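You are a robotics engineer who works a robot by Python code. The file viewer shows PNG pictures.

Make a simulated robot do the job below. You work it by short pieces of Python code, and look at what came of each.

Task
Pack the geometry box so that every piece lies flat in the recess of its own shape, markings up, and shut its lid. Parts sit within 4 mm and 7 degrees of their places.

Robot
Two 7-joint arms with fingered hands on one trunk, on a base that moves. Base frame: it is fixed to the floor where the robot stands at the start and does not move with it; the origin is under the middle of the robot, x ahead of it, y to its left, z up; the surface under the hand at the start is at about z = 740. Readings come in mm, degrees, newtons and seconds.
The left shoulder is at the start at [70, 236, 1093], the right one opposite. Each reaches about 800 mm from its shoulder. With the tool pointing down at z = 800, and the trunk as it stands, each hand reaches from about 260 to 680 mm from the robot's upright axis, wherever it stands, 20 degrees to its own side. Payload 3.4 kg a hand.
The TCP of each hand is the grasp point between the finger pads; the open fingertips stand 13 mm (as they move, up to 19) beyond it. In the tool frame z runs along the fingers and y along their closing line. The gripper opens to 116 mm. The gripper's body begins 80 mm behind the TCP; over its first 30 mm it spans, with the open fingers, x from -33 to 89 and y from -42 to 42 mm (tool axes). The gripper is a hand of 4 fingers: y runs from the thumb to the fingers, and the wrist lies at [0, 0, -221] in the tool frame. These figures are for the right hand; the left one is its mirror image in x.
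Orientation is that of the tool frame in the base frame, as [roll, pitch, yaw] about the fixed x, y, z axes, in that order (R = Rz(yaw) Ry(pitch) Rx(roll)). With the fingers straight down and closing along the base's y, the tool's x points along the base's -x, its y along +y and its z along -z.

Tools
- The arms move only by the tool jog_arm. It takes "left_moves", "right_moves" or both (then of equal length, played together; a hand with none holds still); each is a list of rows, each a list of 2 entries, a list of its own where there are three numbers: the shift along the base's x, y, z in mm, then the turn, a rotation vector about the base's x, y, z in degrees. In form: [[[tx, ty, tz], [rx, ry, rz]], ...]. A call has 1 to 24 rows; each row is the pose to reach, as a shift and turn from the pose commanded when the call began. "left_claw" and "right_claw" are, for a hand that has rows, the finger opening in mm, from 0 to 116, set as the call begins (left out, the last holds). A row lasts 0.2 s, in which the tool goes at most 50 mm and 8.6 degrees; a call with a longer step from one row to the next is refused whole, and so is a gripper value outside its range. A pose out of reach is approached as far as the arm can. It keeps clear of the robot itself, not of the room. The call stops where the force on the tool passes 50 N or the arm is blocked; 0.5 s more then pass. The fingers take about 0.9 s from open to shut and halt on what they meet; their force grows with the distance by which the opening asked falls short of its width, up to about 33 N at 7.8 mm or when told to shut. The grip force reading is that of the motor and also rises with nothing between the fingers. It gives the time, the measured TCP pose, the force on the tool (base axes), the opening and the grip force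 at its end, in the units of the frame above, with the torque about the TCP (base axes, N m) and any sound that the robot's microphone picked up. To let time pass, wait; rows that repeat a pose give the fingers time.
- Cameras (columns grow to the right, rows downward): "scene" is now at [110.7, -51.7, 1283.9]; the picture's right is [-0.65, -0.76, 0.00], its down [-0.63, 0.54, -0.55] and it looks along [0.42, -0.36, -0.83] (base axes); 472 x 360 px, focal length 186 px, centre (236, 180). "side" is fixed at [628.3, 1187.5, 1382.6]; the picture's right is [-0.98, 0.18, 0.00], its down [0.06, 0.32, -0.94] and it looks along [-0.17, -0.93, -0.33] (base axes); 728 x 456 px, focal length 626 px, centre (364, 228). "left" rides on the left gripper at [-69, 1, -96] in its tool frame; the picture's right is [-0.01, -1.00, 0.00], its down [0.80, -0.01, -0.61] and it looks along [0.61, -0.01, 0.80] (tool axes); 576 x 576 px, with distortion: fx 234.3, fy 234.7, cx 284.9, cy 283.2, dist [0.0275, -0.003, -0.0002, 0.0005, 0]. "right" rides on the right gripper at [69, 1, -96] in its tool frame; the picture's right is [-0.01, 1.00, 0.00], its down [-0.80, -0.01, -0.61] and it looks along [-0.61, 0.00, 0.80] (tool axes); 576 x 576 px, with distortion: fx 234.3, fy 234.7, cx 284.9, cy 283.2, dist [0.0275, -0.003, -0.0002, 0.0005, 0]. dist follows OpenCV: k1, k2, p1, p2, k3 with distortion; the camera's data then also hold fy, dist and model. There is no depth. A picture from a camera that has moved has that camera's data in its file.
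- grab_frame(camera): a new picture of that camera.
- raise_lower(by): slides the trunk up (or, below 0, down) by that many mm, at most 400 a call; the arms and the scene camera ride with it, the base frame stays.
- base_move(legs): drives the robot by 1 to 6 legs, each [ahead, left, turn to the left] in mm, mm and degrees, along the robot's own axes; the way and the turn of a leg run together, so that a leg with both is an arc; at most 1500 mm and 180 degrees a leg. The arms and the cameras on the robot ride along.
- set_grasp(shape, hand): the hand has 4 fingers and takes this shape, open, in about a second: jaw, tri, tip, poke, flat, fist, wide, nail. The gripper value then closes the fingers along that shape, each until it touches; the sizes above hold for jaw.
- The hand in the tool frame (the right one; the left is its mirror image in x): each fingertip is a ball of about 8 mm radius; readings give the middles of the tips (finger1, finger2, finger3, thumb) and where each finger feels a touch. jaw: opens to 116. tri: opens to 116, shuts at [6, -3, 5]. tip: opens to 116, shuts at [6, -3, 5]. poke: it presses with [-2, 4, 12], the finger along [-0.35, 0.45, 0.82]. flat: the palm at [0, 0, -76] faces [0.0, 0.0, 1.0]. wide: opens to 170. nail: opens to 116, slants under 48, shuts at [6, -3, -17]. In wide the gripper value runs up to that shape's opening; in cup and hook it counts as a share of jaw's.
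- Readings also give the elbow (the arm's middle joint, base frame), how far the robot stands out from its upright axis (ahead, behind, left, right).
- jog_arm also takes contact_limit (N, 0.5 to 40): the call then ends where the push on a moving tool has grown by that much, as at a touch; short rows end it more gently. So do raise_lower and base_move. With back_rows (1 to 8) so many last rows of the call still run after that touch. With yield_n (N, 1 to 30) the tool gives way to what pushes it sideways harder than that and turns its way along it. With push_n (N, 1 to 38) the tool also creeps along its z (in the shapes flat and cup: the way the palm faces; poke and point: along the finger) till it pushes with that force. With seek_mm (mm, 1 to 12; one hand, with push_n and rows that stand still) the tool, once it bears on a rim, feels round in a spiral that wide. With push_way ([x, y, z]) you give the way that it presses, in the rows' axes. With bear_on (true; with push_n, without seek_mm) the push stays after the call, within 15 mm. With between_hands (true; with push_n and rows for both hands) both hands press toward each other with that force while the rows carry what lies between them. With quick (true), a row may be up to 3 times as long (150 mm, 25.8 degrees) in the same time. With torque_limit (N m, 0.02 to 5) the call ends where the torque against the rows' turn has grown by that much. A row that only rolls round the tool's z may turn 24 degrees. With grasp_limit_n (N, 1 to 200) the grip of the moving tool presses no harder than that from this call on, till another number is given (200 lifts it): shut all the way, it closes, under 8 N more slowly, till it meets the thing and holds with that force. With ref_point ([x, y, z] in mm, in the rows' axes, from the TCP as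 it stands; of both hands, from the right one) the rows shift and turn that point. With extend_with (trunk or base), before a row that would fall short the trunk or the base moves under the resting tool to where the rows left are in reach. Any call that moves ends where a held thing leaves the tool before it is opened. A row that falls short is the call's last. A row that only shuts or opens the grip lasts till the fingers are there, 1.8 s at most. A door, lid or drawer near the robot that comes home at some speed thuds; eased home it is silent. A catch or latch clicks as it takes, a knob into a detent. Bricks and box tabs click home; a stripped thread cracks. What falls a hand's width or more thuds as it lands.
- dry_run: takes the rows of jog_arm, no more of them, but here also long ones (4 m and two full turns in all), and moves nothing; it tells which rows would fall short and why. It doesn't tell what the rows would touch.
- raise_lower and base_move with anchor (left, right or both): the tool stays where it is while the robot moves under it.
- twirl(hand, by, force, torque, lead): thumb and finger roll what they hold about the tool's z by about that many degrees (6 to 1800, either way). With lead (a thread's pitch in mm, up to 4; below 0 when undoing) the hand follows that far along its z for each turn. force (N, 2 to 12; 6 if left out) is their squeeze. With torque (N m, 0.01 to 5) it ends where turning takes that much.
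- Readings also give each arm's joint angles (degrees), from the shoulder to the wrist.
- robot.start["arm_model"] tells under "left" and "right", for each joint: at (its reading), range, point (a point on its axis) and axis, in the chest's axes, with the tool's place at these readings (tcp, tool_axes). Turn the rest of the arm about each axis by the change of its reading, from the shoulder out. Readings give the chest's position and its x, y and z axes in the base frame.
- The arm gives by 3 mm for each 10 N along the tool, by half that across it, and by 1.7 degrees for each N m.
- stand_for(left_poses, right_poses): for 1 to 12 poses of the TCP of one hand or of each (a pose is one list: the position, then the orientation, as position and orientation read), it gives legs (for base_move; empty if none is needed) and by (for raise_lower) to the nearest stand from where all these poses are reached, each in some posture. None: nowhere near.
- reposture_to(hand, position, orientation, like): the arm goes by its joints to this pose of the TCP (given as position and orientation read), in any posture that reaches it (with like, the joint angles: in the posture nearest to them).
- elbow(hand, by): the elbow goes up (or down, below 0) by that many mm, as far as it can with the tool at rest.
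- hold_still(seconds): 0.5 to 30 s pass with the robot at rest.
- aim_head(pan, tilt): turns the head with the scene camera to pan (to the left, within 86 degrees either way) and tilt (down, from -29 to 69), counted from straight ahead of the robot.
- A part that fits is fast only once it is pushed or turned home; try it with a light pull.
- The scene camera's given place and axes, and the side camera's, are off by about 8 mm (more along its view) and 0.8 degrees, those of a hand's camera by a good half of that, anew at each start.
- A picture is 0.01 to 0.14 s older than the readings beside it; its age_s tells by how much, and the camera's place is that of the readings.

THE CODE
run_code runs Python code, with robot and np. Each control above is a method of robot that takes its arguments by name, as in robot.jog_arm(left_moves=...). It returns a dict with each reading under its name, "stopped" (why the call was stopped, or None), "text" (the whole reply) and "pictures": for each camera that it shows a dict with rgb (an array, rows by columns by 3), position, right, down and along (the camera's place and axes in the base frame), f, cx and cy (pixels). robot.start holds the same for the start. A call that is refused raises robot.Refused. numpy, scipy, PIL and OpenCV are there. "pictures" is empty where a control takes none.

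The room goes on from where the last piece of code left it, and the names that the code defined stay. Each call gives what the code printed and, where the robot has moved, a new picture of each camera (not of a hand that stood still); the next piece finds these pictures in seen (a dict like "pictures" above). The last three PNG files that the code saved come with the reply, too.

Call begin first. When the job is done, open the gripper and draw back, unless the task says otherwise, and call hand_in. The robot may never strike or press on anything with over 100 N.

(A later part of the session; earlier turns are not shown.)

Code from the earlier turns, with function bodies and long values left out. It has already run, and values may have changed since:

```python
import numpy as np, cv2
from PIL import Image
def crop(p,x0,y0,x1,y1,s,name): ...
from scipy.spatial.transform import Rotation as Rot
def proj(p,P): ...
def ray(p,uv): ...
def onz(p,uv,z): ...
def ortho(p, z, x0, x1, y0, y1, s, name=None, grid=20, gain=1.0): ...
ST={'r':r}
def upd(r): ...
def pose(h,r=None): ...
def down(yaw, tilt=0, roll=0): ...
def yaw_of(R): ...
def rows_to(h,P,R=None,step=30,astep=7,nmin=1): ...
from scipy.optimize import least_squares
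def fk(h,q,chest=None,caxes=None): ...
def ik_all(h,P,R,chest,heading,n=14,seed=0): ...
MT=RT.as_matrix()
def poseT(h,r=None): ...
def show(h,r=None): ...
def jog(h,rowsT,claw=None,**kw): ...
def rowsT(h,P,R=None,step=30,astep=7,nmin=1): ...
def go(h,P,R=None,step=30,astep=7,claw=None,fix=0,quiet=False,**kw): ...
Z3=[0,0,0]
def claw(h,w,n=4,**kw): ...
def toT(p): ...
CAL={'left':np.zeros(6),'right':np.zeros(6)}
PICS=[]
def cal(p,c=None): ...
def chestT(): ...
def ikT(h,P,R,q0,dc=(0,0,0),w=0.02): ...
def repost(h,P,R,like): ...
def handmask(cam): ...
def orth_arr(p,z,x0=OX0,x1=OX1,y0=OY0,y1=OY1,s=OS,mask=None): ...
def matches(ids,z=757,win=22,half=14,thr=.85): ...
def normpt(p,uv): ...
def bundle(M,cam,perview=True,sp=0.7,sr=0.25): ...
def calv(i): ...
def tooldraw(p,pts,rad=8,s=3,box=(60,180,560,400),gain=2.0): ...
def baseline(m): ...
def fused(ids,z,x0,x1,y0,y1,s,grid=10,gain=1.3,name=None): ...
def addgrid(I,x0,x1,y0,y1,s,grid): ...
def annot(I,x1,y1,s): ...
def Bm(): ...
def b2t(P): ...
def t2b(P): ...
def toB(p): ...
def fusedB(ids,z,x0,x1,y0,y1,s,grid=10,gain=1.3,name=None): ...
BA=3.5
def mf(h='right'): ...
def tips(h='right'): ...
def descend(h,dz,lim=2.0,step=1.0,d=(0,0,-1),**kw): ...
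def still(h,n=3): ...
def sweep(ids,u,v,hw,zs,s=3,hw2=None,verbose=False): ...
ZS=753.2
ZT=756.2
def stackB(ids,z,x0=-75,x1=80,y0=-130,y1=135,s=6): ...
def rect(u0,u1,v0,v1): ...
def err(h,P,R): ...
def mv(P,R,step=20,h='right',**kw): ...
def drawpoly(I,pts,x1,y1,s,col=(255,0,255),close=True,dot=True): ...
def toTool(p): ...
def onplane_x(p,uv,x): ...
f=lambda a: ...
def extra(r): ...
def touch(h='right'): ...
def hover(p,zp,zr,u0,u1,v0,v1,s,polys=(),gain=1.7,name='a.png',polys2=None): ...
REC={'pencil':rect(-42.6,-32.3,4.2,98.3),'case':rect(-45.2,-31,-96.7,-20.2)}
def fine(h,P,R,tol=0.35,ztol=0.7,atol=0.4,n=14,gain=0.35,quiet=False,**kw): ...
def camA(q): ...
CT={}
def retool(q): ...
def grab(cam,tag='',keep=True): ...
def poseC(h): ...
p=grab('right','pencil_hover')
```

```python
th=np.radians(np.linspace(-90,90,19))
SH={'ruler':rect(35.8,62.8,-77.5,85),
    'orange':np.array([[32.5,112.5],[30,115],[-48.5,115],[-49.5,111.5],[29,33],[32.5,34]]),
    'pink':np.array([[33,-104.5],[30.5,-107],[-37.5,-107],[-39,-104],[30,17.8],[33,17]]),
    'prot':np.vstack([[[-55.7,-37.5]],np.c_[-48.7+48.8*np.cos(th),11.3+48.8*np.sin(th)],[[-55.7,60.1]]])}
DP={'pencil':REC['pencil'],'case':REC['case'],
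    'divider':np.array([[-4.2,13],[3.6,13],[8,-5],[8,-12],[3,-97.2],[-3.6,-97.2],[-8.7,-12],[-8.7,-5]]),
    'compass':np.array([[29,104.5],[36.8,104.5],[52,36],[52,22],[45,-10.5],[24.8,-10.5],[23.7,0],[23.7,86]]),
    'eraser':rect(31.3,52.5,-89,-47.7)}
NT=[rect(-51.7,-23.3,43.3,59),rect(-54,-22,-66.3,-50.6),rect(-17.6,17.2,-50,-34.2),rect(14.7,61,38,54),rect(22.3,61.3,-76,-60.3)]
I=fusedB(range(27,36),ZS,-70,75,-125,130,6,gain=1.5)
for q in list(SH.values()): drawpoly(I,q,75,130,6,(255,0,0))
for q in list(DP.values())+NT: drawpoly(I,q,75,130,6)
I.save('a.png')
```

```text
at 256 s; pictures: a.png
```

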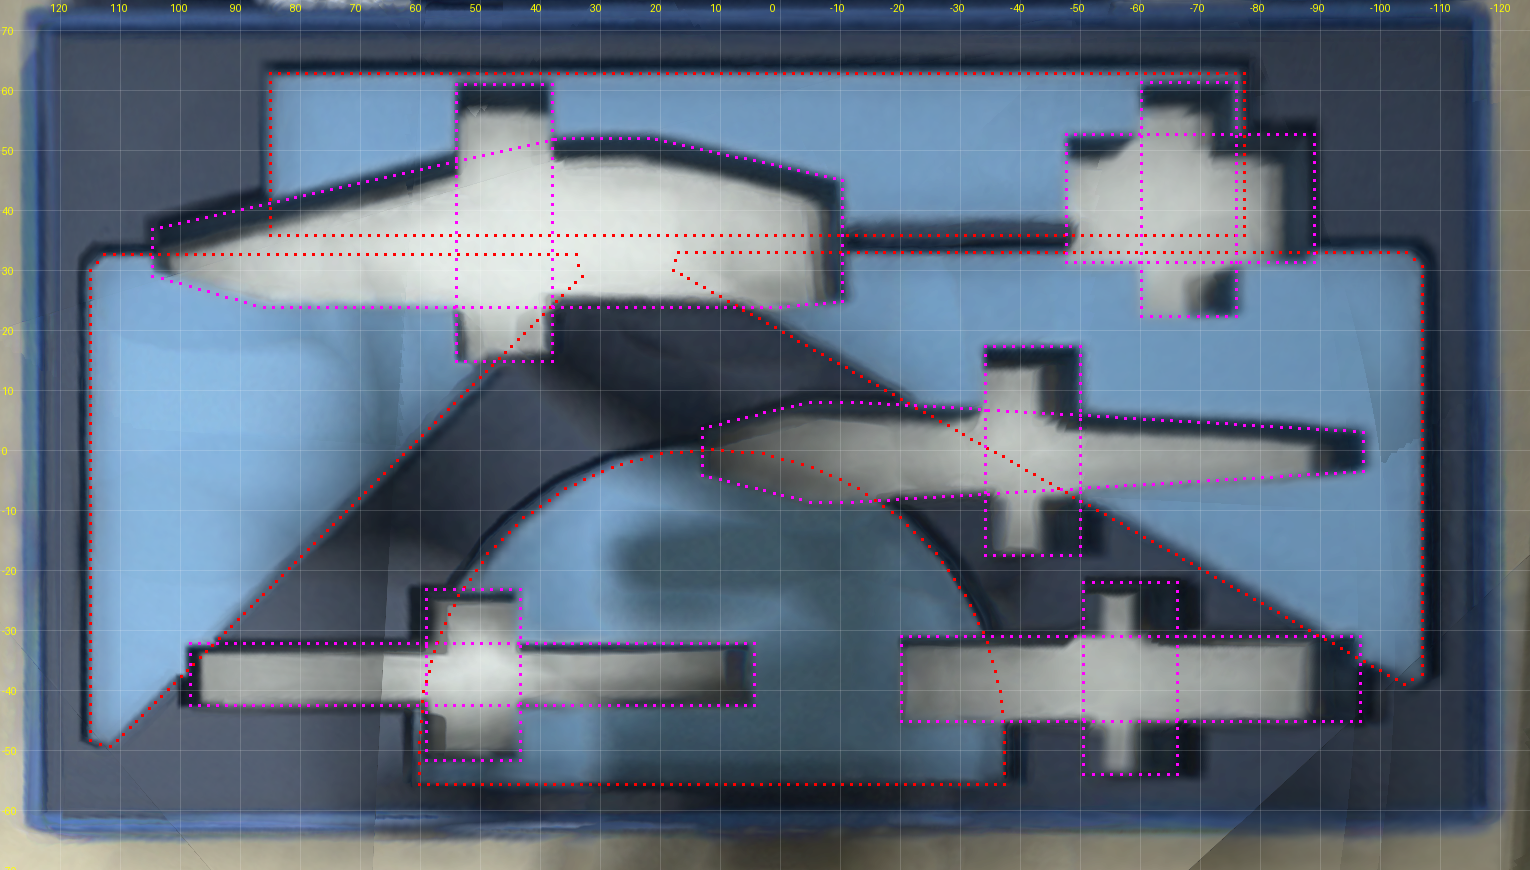

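```python
from scipy.ndimage import map_coordinates
def sd(poly,pts):
    c=np.asarray(poly,np.float32)[:,:2].reshape(-1,1,2)
    return np.array([cv2.pointPolygonTest(c,(float(a),float(b)),True) for a,b in pts])
def samples():
    out=[]; deep=list(DP.items())+[('n%d'%i,q) for i,q in enumerate(NT)]
    for kind,items in (('s',SH.items()),('d',deep)):
        for nm,q in items:
            for k in range(len(q)):
                a,b=q[k],q[(k+1)%len(q)]; L=np.linalg.norm(b-a)
                if L<5.5: continue
                t=np.arange(1.8,L-1.7,1.5)/L; P=a+np.outer(t,b-a); n=np.array([(b-a)[1],-(b-a)[0]])/L
                if sd(q,[(a+b)/2+n*.5])[0]>0: n=-n     # outward of polygon
                if kind=='d': n=-n
                ok=np.ones(len(P),bool)
                for n2,q2 in deep:
                    if n2!=nm: ok&=sd(q2,P-n*1.2)<-2.0
                if kind=='d': ok&=np.max([sd(q2,P-n*1.2) for q2 in SH.values()],0)>2.2
                for tt,pp in zip(t[ok],P[ok]): out.append((nm,k,tt,pp,n,kind))
    return out
SM=samples()
def edges(pB,rng=2.2,skip=()):
    P=np.array([s[3] for s in SM]); N=np.array([s[4] for s in SM]); sh=np.array([s[5]=='s' for s in SM])
    z=np.where(sh&(((pB['position'][:2]-P)*N).sum(1)>0),ZT,ZS)
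    ts=np.arange(-rng-1.3,rng+1.31,.1); Q=np.concatenate([P[:,None]+N[:,None]*ts[None,:,None],np.broadcast_to(z[:,None,None],(len(P),len(ts),1))],-1)
    uv=proj(pB,Q); im=pB['rgb'].astype(float)
    C=np.stack([map_coordinates(im[...,c],[uv[...,1],uv[...,0]],order=1,cval=0) for c in range(3)],-1)
    d=Q[:,len(ts)//2]-pB['position']; vis=(uv.min((1,2))>2)&(uv[...,0].max(1)<573)&(uv[...,1].max(1)<405)&(np.linalg.norm(d[:,:2],axis=1)<-d[:,2]*1.25)
    res=[]
    for i in np.nonzero(vis)[0]:
        if SM[i][0] in skip: continue
        c=C[i]; c0=c[:8].mean(0)
        if not(c0[2]>c0[0]*1.2 and c0[2]>c0[1]*1.06 and c0[1]>c0[0]*1.1 and c0[2]>38): continue
        dist=np.linalg.norm(c-c0,axis=1)/np.linalg.norm(c0)
        if dist[:9].max()>.06: continue
        k=np.argmax(dist>0.16)
        if k==0 or k+10>=len(ts): continue
        m=dist[k:k+11].max()
        if m<.25: continue
        ce=c[k+np.argmax(dist[k:k+11])]
        if ce[1]>ce[0]*1.35 and ce[1]>ce[2]*.95: continue   # green finger
        j=np.argmax(dist>m/2); f=(m/2-dist[j-1])/(dist[j]-dist[j-1])
        res.append((i,z[i],uv[i,j-1]+(uv[i,j]-uv[i,j-1])*f))
    return res
def shifted(pB,x):
    q=dict(pB); Rz=Rot.from_euler('z',x[3],degrees=True); q['position']=pB['position']+x[:3]
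    for k in ['right','down','along']: q[k]=Rz.apply(pB[k])
    if 'tcp' in pB:
        q['tcp']=q['position']+Rz.apply(pB['tcp']-pB['position']); q['R']=Rz*pB['R']
    return q
def toB(p):
    q=dict(p); q['position']=t2b(p['position'])
    for k in ['right','down','along']: q[k]=p[k]@Bm()
    if 'tcp' in p: q['tcp']=t2b(p['tcp']); q['R']=Rot.from_euler('z',-BA,degrees=True)*p['R']
    return q
def eres(pB,E,x):
    I=np.array([e[0] for e in E]); z=np.array([e[1] for e in E]); uv=np.array([e[2] for e in E])
    X=onz(shifted(pB,x),uv,z)[:,:2]
    return ((X-np.array([SM[i][3] for i in I]))*np.array([SM[i][4] for i in I])).sum(1),I
def locate(p,verbose=True,skip=(),rng=2.2):
    pB=toB(p); tot=np.zeros(4)
    for it in range(2):
        q=shifted(pB,tot); E=edges(q,rng if it==0 else 1.3,skip)
        if len(E)<15: print('few edges',len(E)); return pB
        f=lambda x:np.r_[np.arcsinh(eres(pB,E,x)[0]/.15)*.6,x[:3]/0.8,x[3]/.15]
        tot=least_squares(f,tot,loss='soft_l1').x
    r_=eres(pB,E,tot)[0]
    if verbose: print('  locate n',len(E),'shift',tot.round(2),'mad %.2f'%np.median(abs(r_)))
    q=shifted(pB,tot); q['shift']=tot; return q
VB=list(range(27,36))+[q['id'] for q in PICS if q['tag']=='pencil_hover']
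acc={}
for i in VB:
    q=locate(calv(i)); E=edges(q,1.5); r_,I=eres(q,E,np.zeros(4))
    for a,b in zip(r_,I): acc.setdefault(SM[b][:2],[]).append((SM[b][2],a,i))
for k,v in acc.items():
    v=np.array(v); h=v[:,0]<np.median(v[:,0])
    if len(v)>8: print(k,len(v),'t %.2f %.2f'%(v[h,0].mean(),v[~h,0].mean()),'off %.2f %.2f'%(np.median(v[h,1]),np.median(v[~h,1])),'sd %.2f'%np.median(abs(v[:,1]-np.median(v[:,1]))))
```

```text
locate n 615 shift [-0.17  0.95  0.61 -0.01] mad 0.25
  locate n 642 shift [ 0.22  0.79  0.29 -0.1 ] mad 0.20
  locate n 507 shift [ 0.05 -0.2  -0.19  0.04] mad 0.21
  locate n 669 shift [ 0.08 -0.13 -0.16 -0.07] mad 0.20
  locate n 628 shift [-0.23 -0.24  0.24 -0.1 ] mad 0.19
  locate n 619 shift [ 0.1   0.02 -0.42 -0.03] mad 0.23
  locate n 640 shift [-0.25 -0.09  0.21 -0.12] mad 0.22
  locate n 652 shift [-0.61  0.72  1.31  0.01] mad 0.27
  locate n 497 shift [ 0.25 -0.1   0.46 -0.05] mad 0.16
  locate n 163 shift [ 0.05  0.62 -0.07 -0.38] mad 0.11
  locate n 137 shift [-0.38  1.29 -0.31 -0.24] mad 0.04
  locate n 120 shift [ 0.51  0.81 -1.02 -0.25] mad 0.04
('ruler', 0) 197 t 0.25 0.35 off -1.07 -1.00 sd 0.10
('ruler', 1) 116 t 0.40 0.72 off 0.09 0.12 sd 0.08
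('ruler', 2) 686 t 0.24 0.69 off -0.19 -0.01 sd 0.13
('orange', 1) 508 t 0.25 0.71 off 0.02 -0.02 sd 0.06
('orange', 3) 509 t 0.22 0.59 off 0.10 0.00 sd 0.08
('orange', 5) 18 t 0.94 0.96 off -0.04 -0.22 sd 0.25
('pink', 1) 356 t 0.26 0.71 off 0.11 0.23 sd 0.14
('pink', 3) 405 t 0.20 0.65 off 0.32 0.17 sd 0.21
('pink', 5) 262 t 0.33 0.69 off -0.23 -0.15 sd 0.10
('prot', 0) 21 t 0.26 0.58 off -0.16 -0.22 sd 0.06
('prot', 3) 18 t 0.56 0.74 off -0.03 -0.12 sd 0.07
('prot', 4) 34 t 0.29 0.65 off -0.11 0.06 sd 0.14
('prot', 5) 36 t 0.30 0.65 off -0.12 0.04 sd 0.13
('prot', 6) 9 t nan 0.21 off nan 0.07 sd 0.06
('prot', 10) 18 t 0.56 0.74 off 0.61 0.31 sd 0.23
('prot', 11) 36 t 0.30 0.65 off 0.42 0.39 sd 0.16
('prot', 12) 36 t 0.30 0.65 off 0.40 0.41 sd 0.18
('prot', 13) 34 t 0.21 0.56 off 0.51 0.44 sd 0.12
('prot', 14) 31 t 0.29 0.65 off 0.66 0.68 sd 0.16
('prot', 15) 18 t 0.21 0.39 off 0.35 0.50 sd 0.12
('prot', 20) 536 t 0.26 0.72 off -0.17 -0.29 sd 0.14
('pencil', 0) 101 t 0.08 0.25 off -0.30 -0.34 sd 0.13
('pencil', 2) 160 t 0.64 0.90 off -0.10 -0.20 sd 0.14
('pencil', 3) 37 t 0.25 0.62 off 0.21 0.23 sd 0.15
('case', 2) 61 t 0.05 0.54 off 0.23 0.15 sd 0.18
('case', 3) 9 t nan 0.13 off nan 0.13 sd 0.20
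('divider', 3) 255 t 0.45 0.83 off -0.65 -0.88 sd 0.19
('divider', 4) 27 t 0.27 0.61 off -0.25 -0.26 sd 0.24
('divider', 5) 113 t 0.08 0.34 off -0.47 -0.55 sd 0.15
('compass', 1) 117 t 0.38 0.54 off -1.00 -1.30 sd 0.21
('compass', 2) 56 t 0.24 0.61 off -0.77 -0.83 sd 0.10
('compass', 3) 178 t 0.26 0.71 off -0.94 -0.61 sd 0.18
('compass', 4) 62 t 0.16 0.70 off -0.06 -0.72 sd 0.38
('compass', 5) 28 t 0.17 0.47 off -0.15 -0.28 sd 0.22
('compass', 6) 128 t 0.73 0.89 off 0.31 0.60 sd 0.21
('eraser', 0) 70 t 0.12 0.85 off -0.30 -0.28 sd 0.12
('eraser', 1) 34 t 0.44 0.78 off 0.02 0.08 sd 0.13
('eraser', 2) 53 t 0.06 0.17 off -0.08 -0.07 sd 0.20
('n0', 0) 29 t 0.26 0.67 off 0.04 0.07 sd 0.22
('n0', 2) 24 t 0.69 0.83 off 0.28 0.22 sd 0.08
('n0', 3) 28 t 0.08 0.54 off 0.54 0.49 sd 0.07
('n2', 2) 81 t 0.26 0.68 off -0.10 -0.09 sd 0.13
('n2', 3) 54 t 0.09 0.22 off -0.20 -0.16 sd 0.19
('n3', 1) 84 t 0.24 0.88 off -0.03 -0.12 sd 0.11
('n3', 3) 26 t 0.04 0.09 off 0.09 -0.01 sd 0.08
('n4', 0) 36 t 0.16 0.54 off -0.07 -0.22 sd 0.10
('n4', 3) 23 t 0.85 0.91 off -0.29 -0.27 sd 0.28
('case', 0) 24 t 0.82 0.92 off -0.33 -0.29 sd 0.16
('case', 1) 50 t 0.28 0.71 off -0.21 -0.20 sd 0.08
('divider', 6) 11 t 0.26 0.61 off -0.28 -0.41 sd 0.14
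('divider', 7) 41 t 0.31 0.77 off -0.28 -0.07 sd 0.12
('n4', 1) 26 t 0.29 0.91 off -0.29 -0.27 sd 0.10
('n2', 1) 18 t 0.81 0.89 off -0.15 -0.06 sd 0.08
('compass', 7) 26 t 0.17 0.70 off 0.57 0.70 sd 0.20
at 256 s; pictures: none, as the robot has not moved
```

```python
def refine(VB):
    global ZS,ZT,SM
    Vs=[toB(cal(PICS[i])) for i in VB]; L=[locate(cal(PICS[i]),False) for i in VB]; Es=[edges(q,1.8) for q in L]
    keys=sorted({SM[e[0]][:2] for E in Es for e in E}); kx={k:n for n,k in enumerate(keys)}
    K=np.array([kx.get(s[:2],0) for s in SM]); Tt=np.array([s[2] for s in SM]); P=np.array([s[3] for s in SM]); N=np.array([s[4] for s in SM])
    D=[(np.array([e[0] for e in E]),np.array([e[1]==ZT for e in E]),ray(v,np.array([e[2] for e in E]))) for v,E in zip(Vs,Es)]
    nk=len(keys)
    def res(x):
        o=x[2:2+2*nk].reshape(-1,2); pv=x[2+2*nk:].reshape(-1,6); out=[]
        for v,(I,top,d),w in zip(Vs,D,pv):
            d=Rot.from_rotvec(w[3:],degrees=True).apply(d); c=v['position']+w[:3]; z=np.where(top,ZT+x[1],ZS+x[0])
            X=c[:2]+d[:,:2]*((z-c[2])/d[:,2])[:,None]
            out.append(((X-P[I])*N[I]).sum(1)-o[K[I],0]-o[K[I],1]*(Tt[I]-.5))
        return np.concatenate(out),o,pv
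    def f(x):
        r_,o,pv=res(x); return np.r_[np.arcsinh(r_/.15)*.4,o[:,0]/1.,o[:,1]/.4,(pv[:,:3]/.4).ravel(),(pv[:,3:]/.07).ravel()]
    s=least_squares(f,np.zeros(2+2*nk+6*len(VB)),max_nfev=25); r_,o,pv=res(s.x)
    print('dz',s.x[:2].round(2),'mad',np.median(abs(r_)).round(3)); print(pv.round(2))
    ZS+=s.x[0]; ZT+=s.x[1]
    def newpoly(nm,q,sign):
        Ls=[]
        for k in range(len(q)):
            a,b=q[k],q[(k+1)%len(q)]; n=np.array([(b-a)[1],-(b-a)[0]])/np.linalg.norm(b-a)
            if sd(q,[(a+b)/2+n*.3])[0]>0: n=-n
            o0,o1=o[kx[(nm,k)]] if (nm,k) in kx else (None,None)
            Ls.append((n*sign,None if o0 is None else o0-o1/2,None if o0 is None else o0+o1/2))
        out=[]
        for k in range(len(q)):
            n1,_,e1=Ls[k-1]; n2,e2,_=Ls[k]; A=[np.eye(2)*.15]; b=[np.zeros(2)]
            for n_,e_ in ((n1,e1),(n2,e2)):
                if e_ is not None: A.append(n_[None]); b.append([e_])
            out.append(q[k]+np.linalg.lstsq(np.vstack(A),np.concatenate(b),rcond=None)[0])
        return np.array(out)
    for nm in SH: SH[nm]=newpoly(nm,SH[nm],1)
    for nm in DP: DP[nm]=newpoly(nm,DP[nm],-1)
    for i in range(5): NT[i]=newpoly('n%d'%i,NT[i],-1)
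    SM=samples()
refine(VB); refine(VB); print(ZS,ZT)
for d in (SH,DP):
    for k,v in d.items(): print(k,v.round(1).tolist())
```

```text
dz [0.84 1.05] mad 0.101
[[-0.02 -0.6   0.   -0.03 -0.04  0.04]
 [ 0.48  0.14 -0.21 -0.06  0.01  0.12]
 [ 0.2   0.13 -0.52  0.01  0.03 -0.03]
 [ 0.27 -0.08 -0.12 -0.01 -0.05 -0.02]
 [ 0.28 -0.12  0.28  0.04  0.01 -0.07]
 [ 0.43 -0.93 -0.94 -0.03 -0.   -0.06]
 [ 0.14 -0.28  0.74  0.07  0.   -0.06]
 [-0.7   0.29  0.3   0.05 -0.03 -0.04]
 [ 0.26  0.39  0.16  0.08 -0.02 -0.02]
 [-0.2  -0.13  0.87 -0.03 -0.03 -0.04]
 [-0.61  0.54 -0.    0.03  0.03 -0.03]
 [ 0.13  0.1  -0.55  0.02  0.02 -0.04]]
dz [0.12 0.1 ] mad 0.1
[[-0.03 -0.67 -0.07 -0.03 -0.03  0.04]
 [ 0.42  0.13 -0.19 -0.06  0.02  0.13]
 [ 0.18  0.15 -0.51  0.02  0.03 -0.02]
 [ 0.25 -0.05 -0.13 -0.01 -0.05 -0.01]
 [ 0.27 -0.02  0.23  0.04  0.01 -0.05]
 [ 0.42 -0.88 -0.96 -0.03 -0.   -0.05]
 [ 0.1  -0.24  0.72  0.07 -0.   -0.05]
 [-0.67  0.28  0.26  0.05 -0.02 -0.05]
 [ 0.23  0.44  0.15  0.07 -0.01 -0.01]
 [-0.24 -0.13  0.93 -0.03 -0.04 -0.02]
 [-0.64  0.54  0.06  0.02  0.03 -0.02]
 [ 0.12  0.1  -0.5   0.01  0.02 -0.03]]
754.1561592584226 757.3501896359028
ruler [[36.4, -77.5], [36.0, 84.8], [61.8, 84.8], [62.3, -77.5]]
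orange [[31.8, 112.5], [30.0, 114.5], [-48.5, 114.3], [-50.0, 111.0], [28.8, 32.8], [31.9, 34.0]]
pink [[32.5, -104.5], [30.5, -106.4], [-37.5, -106.6], [-39.8, -103.6], [29.6, 18.0], [32.2, 17.0]]
prot [[-55.1, -37.0], [-48.7, -37.0], [-40.2, -36.8], [-32.2, -34.2], [-24.4, -30.5], [-18.4, -26.4], [-11.4, -19.8], [-6.6, -13.0], [-2.8, -5.4], [-0.6, 2.8], [0.3, 11.3], [-0.5, 19.8], [-2.7, 28.0], [-6.4, 35.9], [-11.6, 43.5], [-16.5, 48.5], [-24.2, 53.8], [-32.0, 57.2], [-40.2, 59.4], [-48.7, 60.1], [-55.5, 60.1]]
pencil [[-42.9, 4.5], [-43.2, 98.5], [-32.5, 98.5], [-32.2, 4.5]]
case [[-45.6, -96.0], [-45.6, -19.8], [-31.3, -19.8], [-31.0, -96.0]]
divider [[-4.4, 12.9], [3.6, 12.9], [8.0, -5.0], [7.9, -12.0], [3.8, -96.9], [-4.2, -96.9], [-9.3, -12.4], [-9.3, -4.8]]
compass [[29.5, 104.3], [36.6, 104.5], [52.3, 40.9], [52.3, 20.8], [44.9, -10.1], [24.2, -11.3], [23.2, -0.8], [24.0, 85.0]]
eraser [[30.6, -89.0], [30.6, -47.3], [52.0, -47.4], [52.1, -89.0]]
at 256 s; pictures: none, as the robot has not moved
```

```python
def servo(Tb,Rb,tol=0.35,ztol=0.8,atol=0.3,n=14,gain=0.7,skip=(),rng=2.2,**kw):
    Tb=np.array(Tb,float); L=[]; Rz=Rot.from_euler('z',BA,degrees=True)
    for i in range(n):
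        q=locate(grab('right','servo'),False,skip,rng); PICS.pop() if False else None
        d=Tb-q['tcp']; a=(Rb*q['R'].inv()).as_rotvec(degrees=True); L.append(np.r_[d,a[2]].round(1).tolist())
        if abs(d[:2]).max()<tol and abs(d[2])<ztol and abs(a[2])<atol and abs(a[:2]).max()<0.6: break
        if i==n-1: break
        a=np.where(abs(a)<np.array([.4,.4,atol*.6]),0,a*.7); d=np.where(abs(d)<np.array([tol,tol,ztol])*.5,0,d*gain)
        r=jog('right',[[Rz.apply(d),Rz.apply(a)]]*3,None,**kw)
        if r['stopped']: break
    print('  servo',len(L),L[-5:],'shift',q.get('shift',np.zeros(1)).round(2)); return q
def hoverB(q,zs,u0,u1,v0,v1,s,polys=(),gain=1.7,name='a.png'):
    out=[]
    for z in zs:
        I=ortho(q,z,u0,u1,v0,v1,s,None,10,gain)
        for pl in polys: drawpoly(I,pl,u1,v1,s)
        out.append(np.array(I))
    Image.fromarray(np.vstack(out)).save(name)
q=servo((-37.7,47.5,749),down(90.1))
hoverB(q,[q['tcp'][2]+13.3,ZS],-55,-20,-10,110,10,[DP['pencil']]); print(touch(),tips())
```

```text
servo 5 [[1.8, 0.2, 0.8, 0.2], [-0.4, 0.0, -0.5, 0.2], [0.5, -0.3, 0.3, 0.1], [0.5, -0.3, 0.3, 0.1], [-0.3, 0.1, 0.7, 0.2]] shift [ 0.43 -0.07  0.05 -0.05]
['right_touch: [[20.3, 3.6, -12.0], [-17.1, 2.4, -13.1], [-19.2, -3.4, -14.1], [18.2, -3.1, -13.3]]'] [[ 19.    7.  -18.7]
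 [-19.    7.4 -19.3]
 [-19.2  -7.7 -19.9]
 [ 17.8  -7.  -19.3]]
at 259 s; pictures: scene, side, a.png
```

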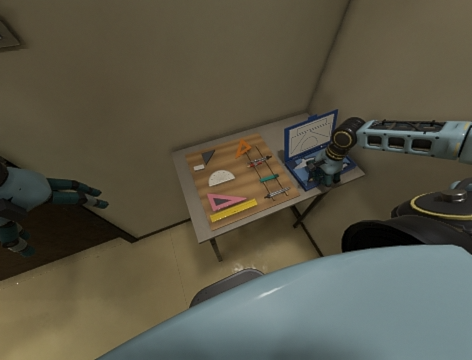

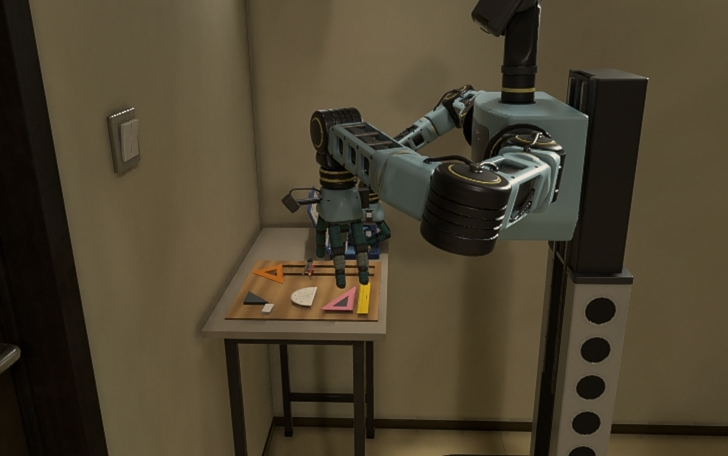

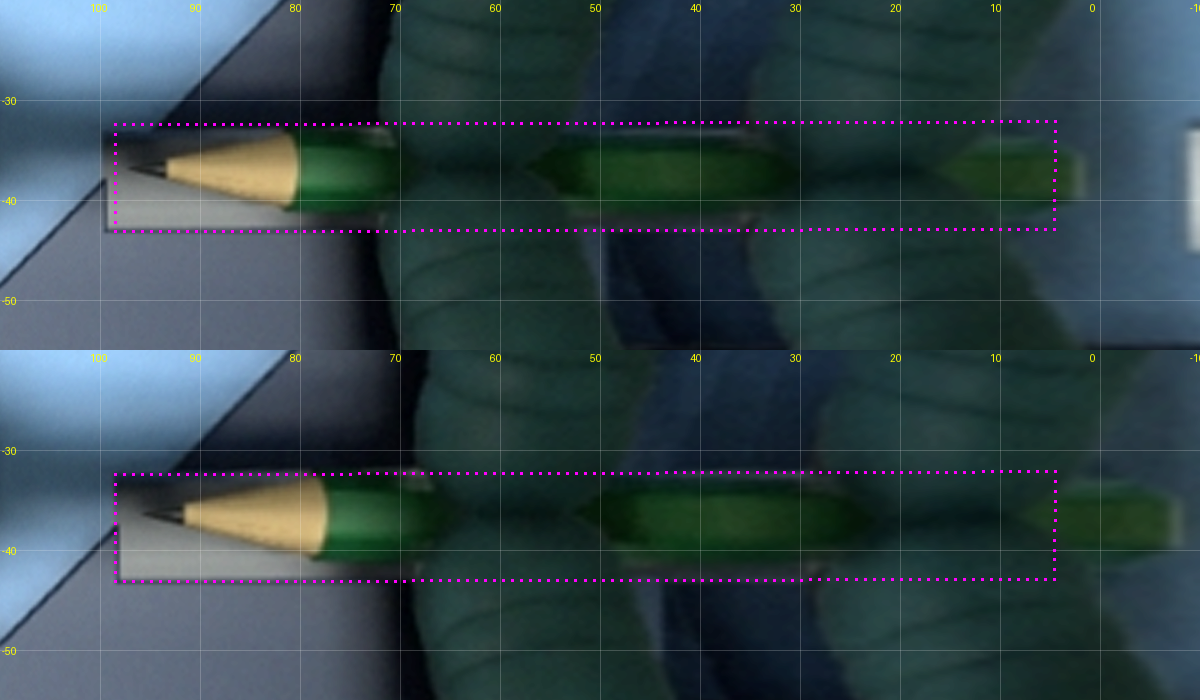

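```python
r=claw('right',14,4); show('right'); print(touch())
r=jog('right',[[[0,0,z],Z3] for z in (8,20,35,50)],None)
claw('right',40,3)
q=locate(grab('right','after'))
hoverB(q,[ZS-3],-60,-15,-10,110,10,[DP['pencil']])
```

```text
right p [ 405.7 -336.7  749.6] yaw 93.5 z [ 0.    -0.003 -1.   ] F [-0.3 -0.3  0.2] w 14.2 gf 0.0 q [ 39  91 -71 108  80 -59  16] elb [ 149. -395. 1130.] stop None
[]
  locate n 382 shift [ 0.52 -0.43  0.82 -0.04] mad 0.09
at 263 s; pictures: scene, right, side, a.png
```

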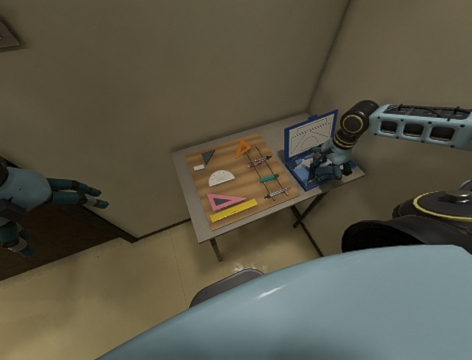

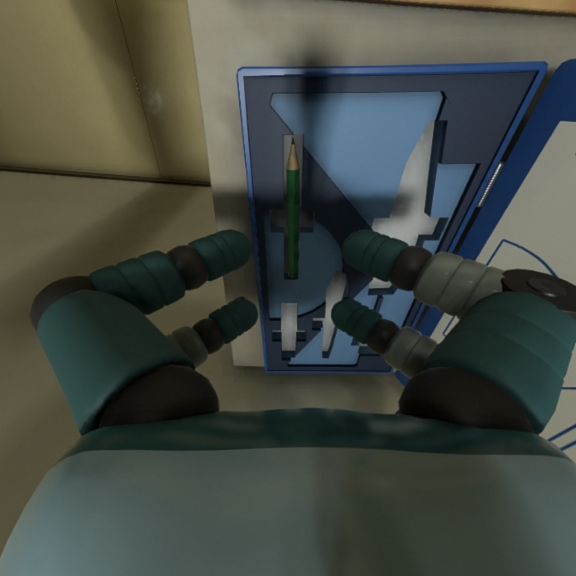

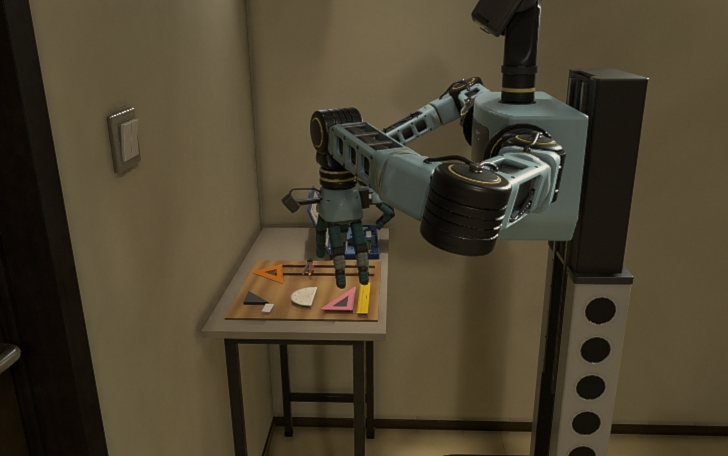

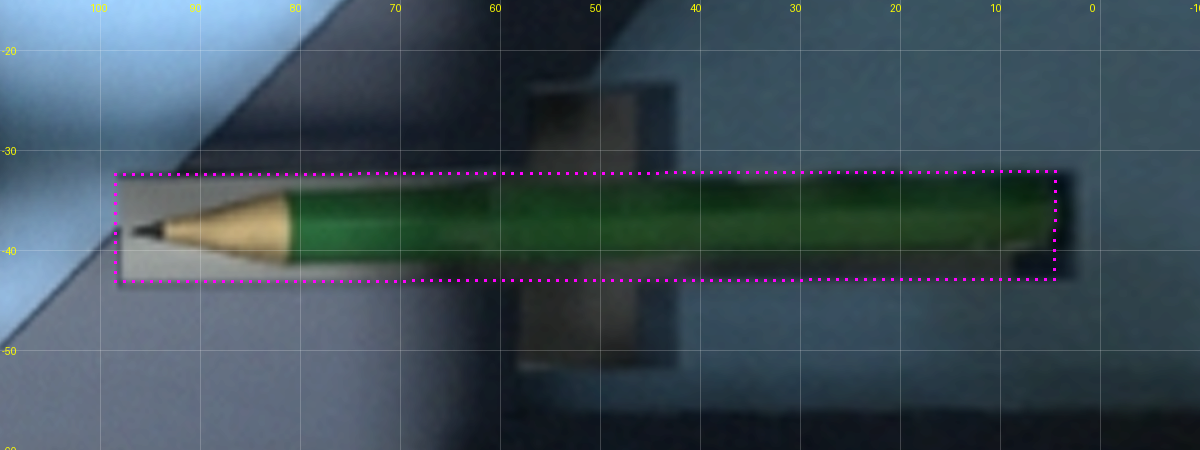

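```python
def goC(P,R,step=20,astep=7,**kw):
    # like go, from the camera-derived pose, with the last row repeated
    h='right'
    for it in range(4):
        p0,R0=poseC(h); d=np.array(P,float)-p0; rv=(R*R0.inv()).as_rotvec(degrees=True)
        n=int(max(1,np.ceil(np.linalg.norm(d)/step),np.ceil(np.linalg.norm(rv)/astep)))
        rows=[[d*(i+1)/n,rv*(i+1)/n] for i in range(n)]
        r=jog(h,rows[:23]+([rows[-1]] if n<=23 else []),kw.get('claw'),**{k:v for k,v in kw.items() if k!='claw'})
        if r['stopped'] or n<=23: break
    return r
def mv(P,R,step=20,tol=0.7,n=3,**kw):
    r=goC(P,R,step,**kw); kw.pop('claw',None)
    for i in range(n):
        if r['stopped']: break
        p0,R0=poseC('right'); d=np.array(P,float)-p0; a=(R*R0.inv()).as_rotvec(degrees=True)
        if abs(d).max()<tol and abs(a).max()<.45: break
        r=jog('right',[[d*.6,np.where(abs(a)<.3,0,a*.7)]]*3,None,**kw)
    p0,R0=poseC('right'); e=MT.T@np.array(r['right_elbow'])
    print('at',p0.round(1),'yaw %.1f'%yaw_of(R0),'F',mf(),'w',r['right_gripper_width'],'q',np.round(r['right_joint angles']).astype(int),'ev %.0f'%e[1],touch()); return r
mv((430,-260,830),down(90),n=0)
mv((469.6,-215,790),down(90),n=0,claw=44); p1=grab('right','case2')
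mv((469.6,-150,770),down(90),n=1); p2=grab('right','case2')
out=[np.array(ortho(p,z,450,490,-215,-115,10,None,10,1.5)) for p,z in ((p1,762.2),(p2,762.2),(p1,755.2))]
Image.fromarray(np.vstack(out)).save('a.png')
```

```text
at [ 430.7 -258.4  830.5] yaw 90.4 F [0.66 0.67 0.5 ] w 39.6 q [ 46  88 -61 119  81 -77  32] ev -396 []
at [ 469.6 -216.2  791.8] yaw 90.0 F [ 0.21 -0.46  0.3 ] w 43.3 q [ 50  73 -67 111  74 -79  38] ev -375 []
at [ 469.1 -149.9  770.4] yaw 89.9 F [-0.09  0.8  -0.4 ] w 43.3 q [ 48  63 -69 112  67 -81  48] ev -352 []
at 267 s; pictures: scene, right, side, a.png
```

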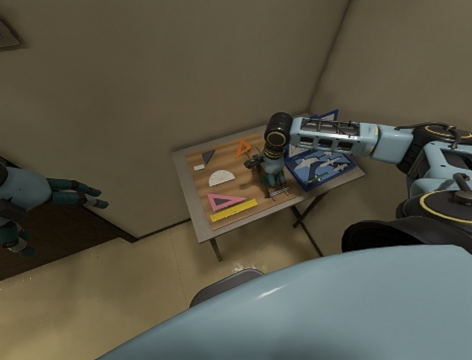

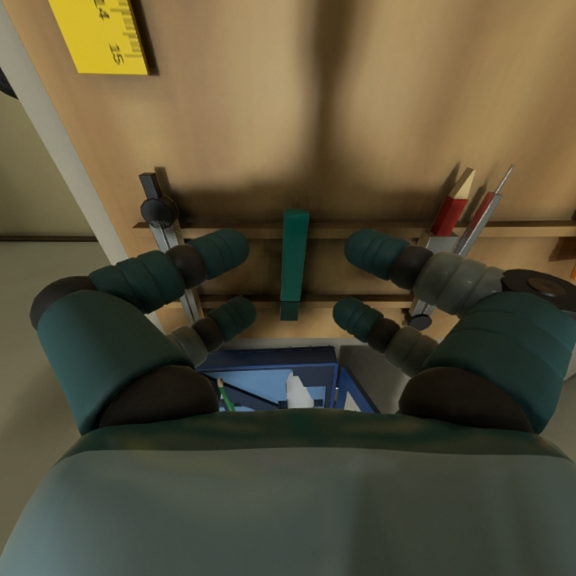

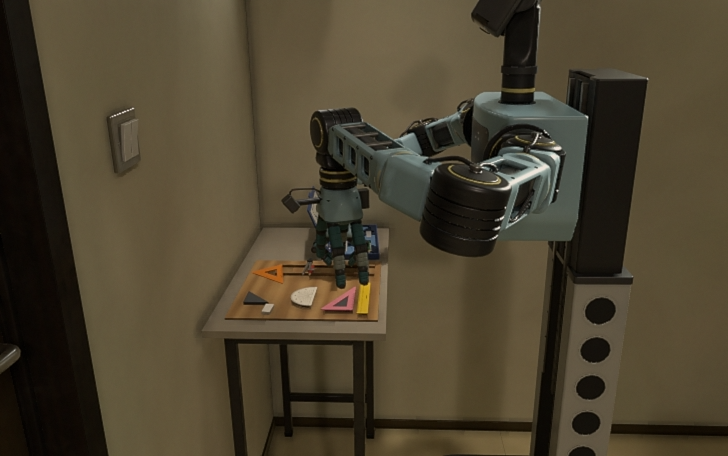

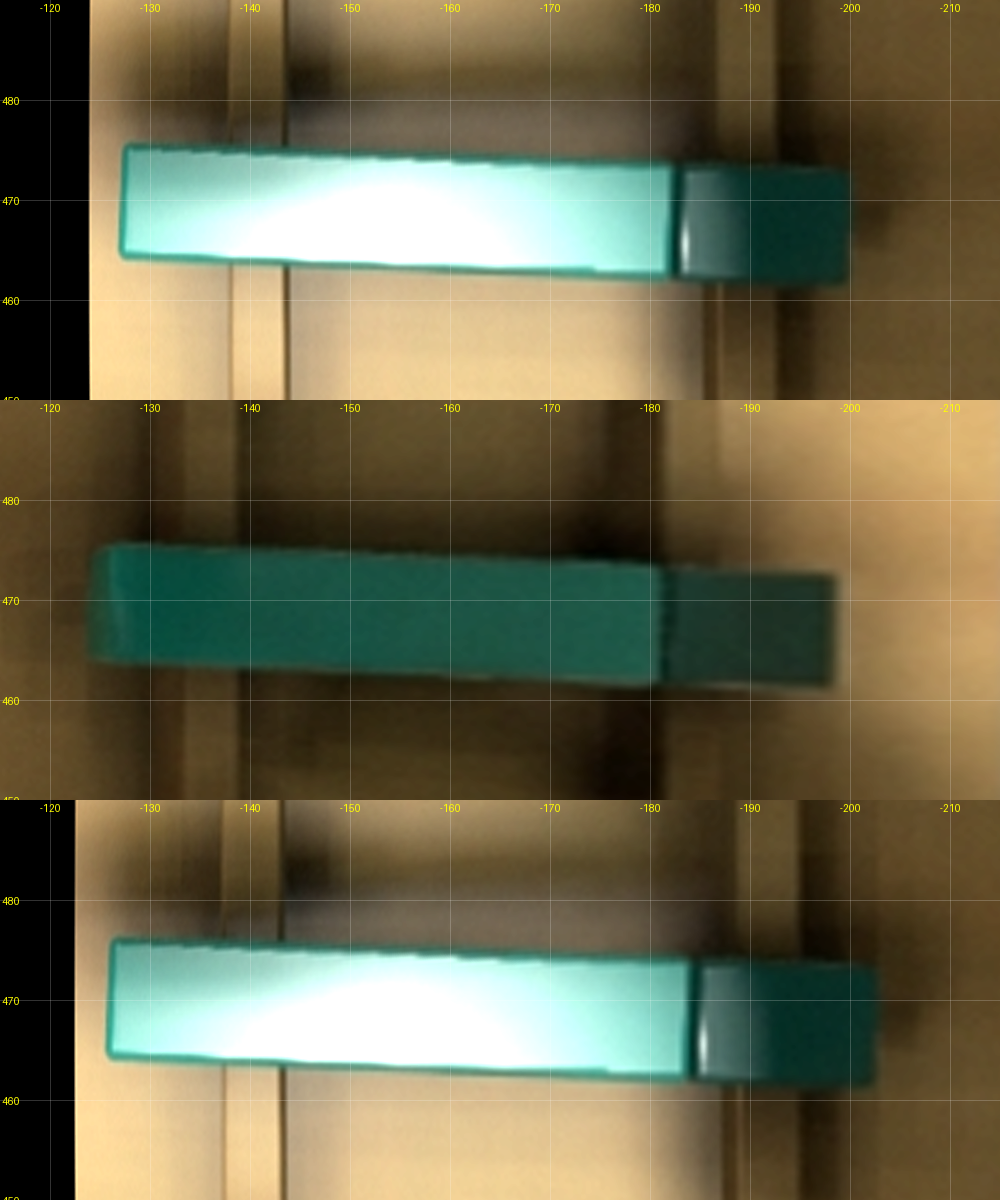

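```python
claw('right',24,3)
mv((469.0,-150.3,756),down(87.9),step=8)
mv((469.0,-150.3,745.0),down(87.9),step=4,contact_limit=2.5,tol=.6)
r=claw('right',0,1,grasp_limit_n=5); print(r['right_gripper_width'],r['right_gripper_force'],mf(),touch(),tips().tolist())
r=jog('right',[[[0,0,z],Z3] for z in (4,10,18,24)]); print(r['right_gripper_width'],touch(),tips().tolist())
r=still('right',5); print(r['right_gripper_width'],touch(),tips().tolist())
p=grab('right','case_hand')
ortho(toTool(p),16,-20,20,-65,45,10,'a.png',10,1.8);
```

```text
at [ 468.9 -150.1  756.3] yaw 87.9 F [ 0.31 -0.44  1.2 ] w 23.7 q [ 47  62 -70 110  66 -80  50] ev -350 []
at [ 469.7 -150.5  744.7] yaw 87.9 F [-0.21  1.37 -0.46] w 23.9 q [ 46  62 -70 109  64 -78  49] ev -351 ['right_touch: [[13.9, 20.3, -9.4], -, -, -]']
8.2 4.1 [0.32 1.31 0.08] ['right_touch: [[17.0, 7.7, -13.7], [-18.6, 6.3, -15.9], [-19.1, -5.5, -16.0], [18.2, -5.3, -16.2]]'] [[19.2, 13.2, -17.7], [-19.1, 12.0, -18.1], [-18.9, -11.9, -17.7], [19.1, -10.8, -17.6]]
8.6 ['right_touch: [[18.8, 7.2, -16.2], [-18.2, 4.9, -16.4], [-19.2, -5.8, -16.1], [18.0, -5.3, -15.9]]'] [[18.9, 12.9, -18.8], [-19.1, 12.0, -18.1], [-18.9, -11.9, -17.7], [19.1, -10.8, -17.6]]
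8.6 ['right_touch: [[18.4, 6.5, -15.9], [-17.8, 6.5, -15.9], [-19.3, -6.1, -16.8], [18.3, -6.2, -15.7]]'] [[18.9, 12.9, -18.8], [-19.1, 12.0, -18.1], [-18.9, -11.9, -17.7], [19.1, -10.8, -17.6]]
at 277 s; pictures: scene, right, side, a.png
```

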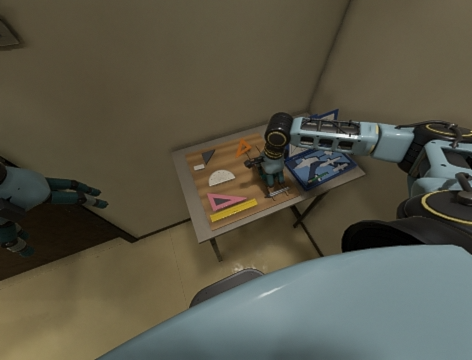

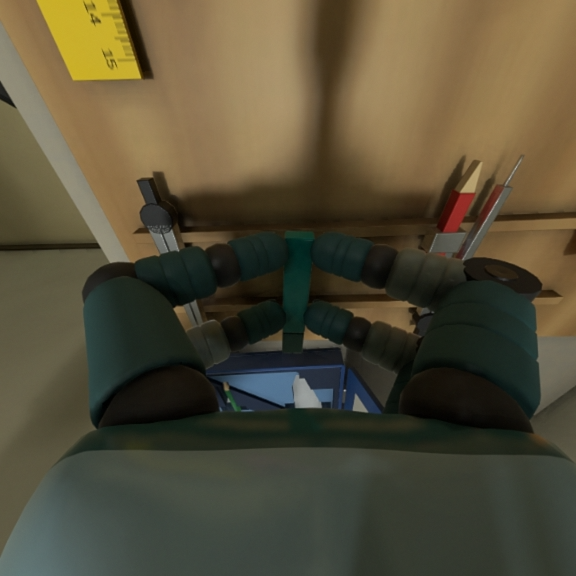

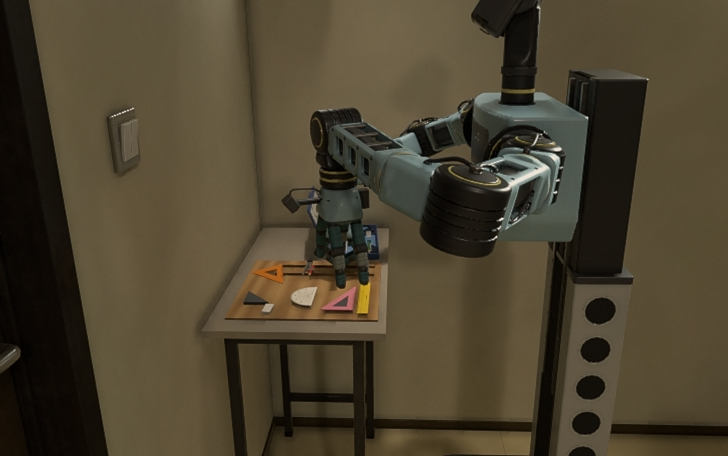

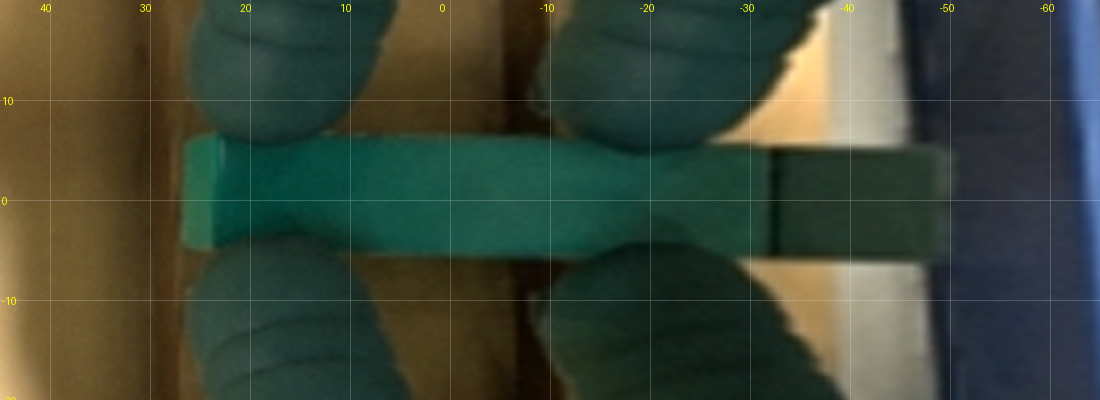

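```python
def bT(u,v,z): return b2t([u,v,z])
mv((460,-180,805),down(90),n=0,step=15)
mv(bT(-38.9,-44.5,795),down(91+BA),n=0)
mv(bT(-38.9,-44.5,757),down(91+BA),n=0,step=10)
q=servo((-38.9,-44.5,756),down(91),tol=.6,ztol=1.5,n=4)
q=servo((-38.9,-44.5,750),down(91),contact_limit=3)
hoverB(q,[q['tcp'][2]+16,ZS],-55,-20,-110,0,10,[DP['case']]); print(touch(),tips().tolist())
```

```text
at [ 457.1 -181.4  805.1] yaw 89.8 F [-0.05 -0.63 -0.5 ] w 8.6 q [ 51  72 -68 117  73 -82  45] ev -372 ['right_touch: [[19.2, 6.6, -16.1], [-17.8, 5.6, -15.8], [-18.5, -6.6, -15.7], [17.4, -4.8, -16.4]]']
at [ 410.1 -426.9  796. ] yaw 94.6 F [-0.23 -0.77 -0.2 ] w 8.6 q [ 43  97 -69  96  92 -64  -4] ev -395 ['right_touch: [[19.1, 7.3, -15.3], [-18.1, 5.8, -16.2], [-19.3, -6.3, -15.3], [17.1, -4.9, -15.3]]']
at [ 409.3 -427.3  757.3] yaw 94.6 F [-0.09  0.39 -0.3 ] w 8.6 q [ 40  92 -71  92  91 -60  -5] ev -397 ['right_touch: [[18.8, 6.7, -16.0], [-18.3, 5.5, -16.0], [-19.5, -6.3, -14.8], [17.1, -5.4, -15.5]]']
  servo 1 [[0.3, -0.4, -1.0, -0.1]] shift [ 0.22 -0.12 -0.28 -0.02]
  > stopped in row 2 (right hand): the held thing left the tool; the commanded pose is now the measured one
  servo 2 [[0.3, -0.4, -7.0, -0.1], [-0.0, -0.8, -2.0, -0.1]] shift [-0.39  0.22 -0.04 -0.05]
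[] [[19.1, 7.9, -17.2], [-19.8, 6.7, -17.6], [-18.7, -7.7, -16.7], [18.5, -6.0, -16.3]]
at 285 s; pictures: scene, right, side, a.png
```

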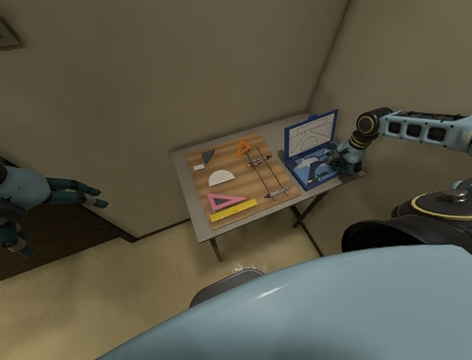

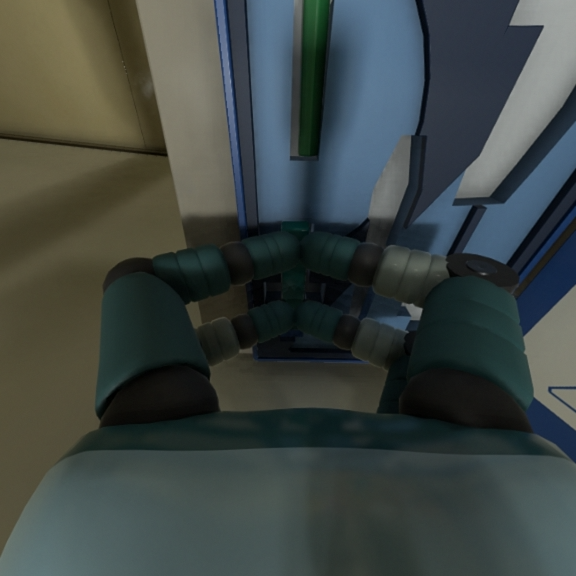

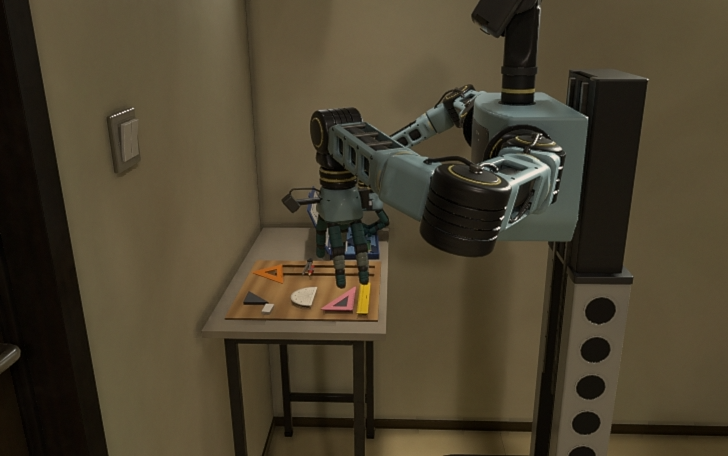

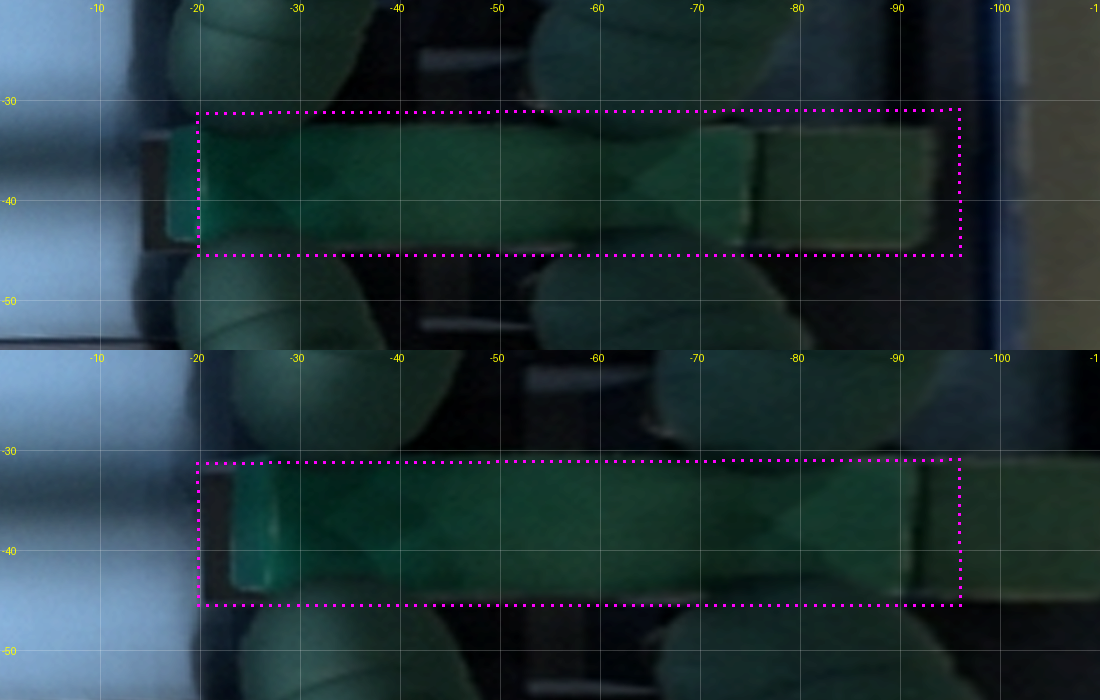

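```python
r=jog('right',[[[0,0,z],Z3] for z in (8,20,35,45)],None)
claw('right',44,4)
q=locate(grab('right','after'))
mv(bT(-25,-80,800),down(100),n=0); q2=locate(grab('right','after'))
out=[]
for qq in (q,q2):
    I=ortho(qq,752,-55,-20,-110,0,10,None,10,2.2); drawpoly(I,DP['case'],-20,0,10); out.append(np.array(I))
Image.fromarray(np.vstack(out)).save('a.png')
```

```text
locate n 379 shift [ 0.79 -0.29  1.06 -0.02] mad 0.09
at [ 427.9 -461.7  799.9] yaw 100.1 F [-1.04  0.06 -0.7 ] w 43.9 q [ 43  92 -66  85  94 -68 -18] ev -396 []
  locate n 345 shift [-0.2   0.43  0.75  0.07] mad 0.10
at 289 s; pictures: scene, right, side, a.png
```

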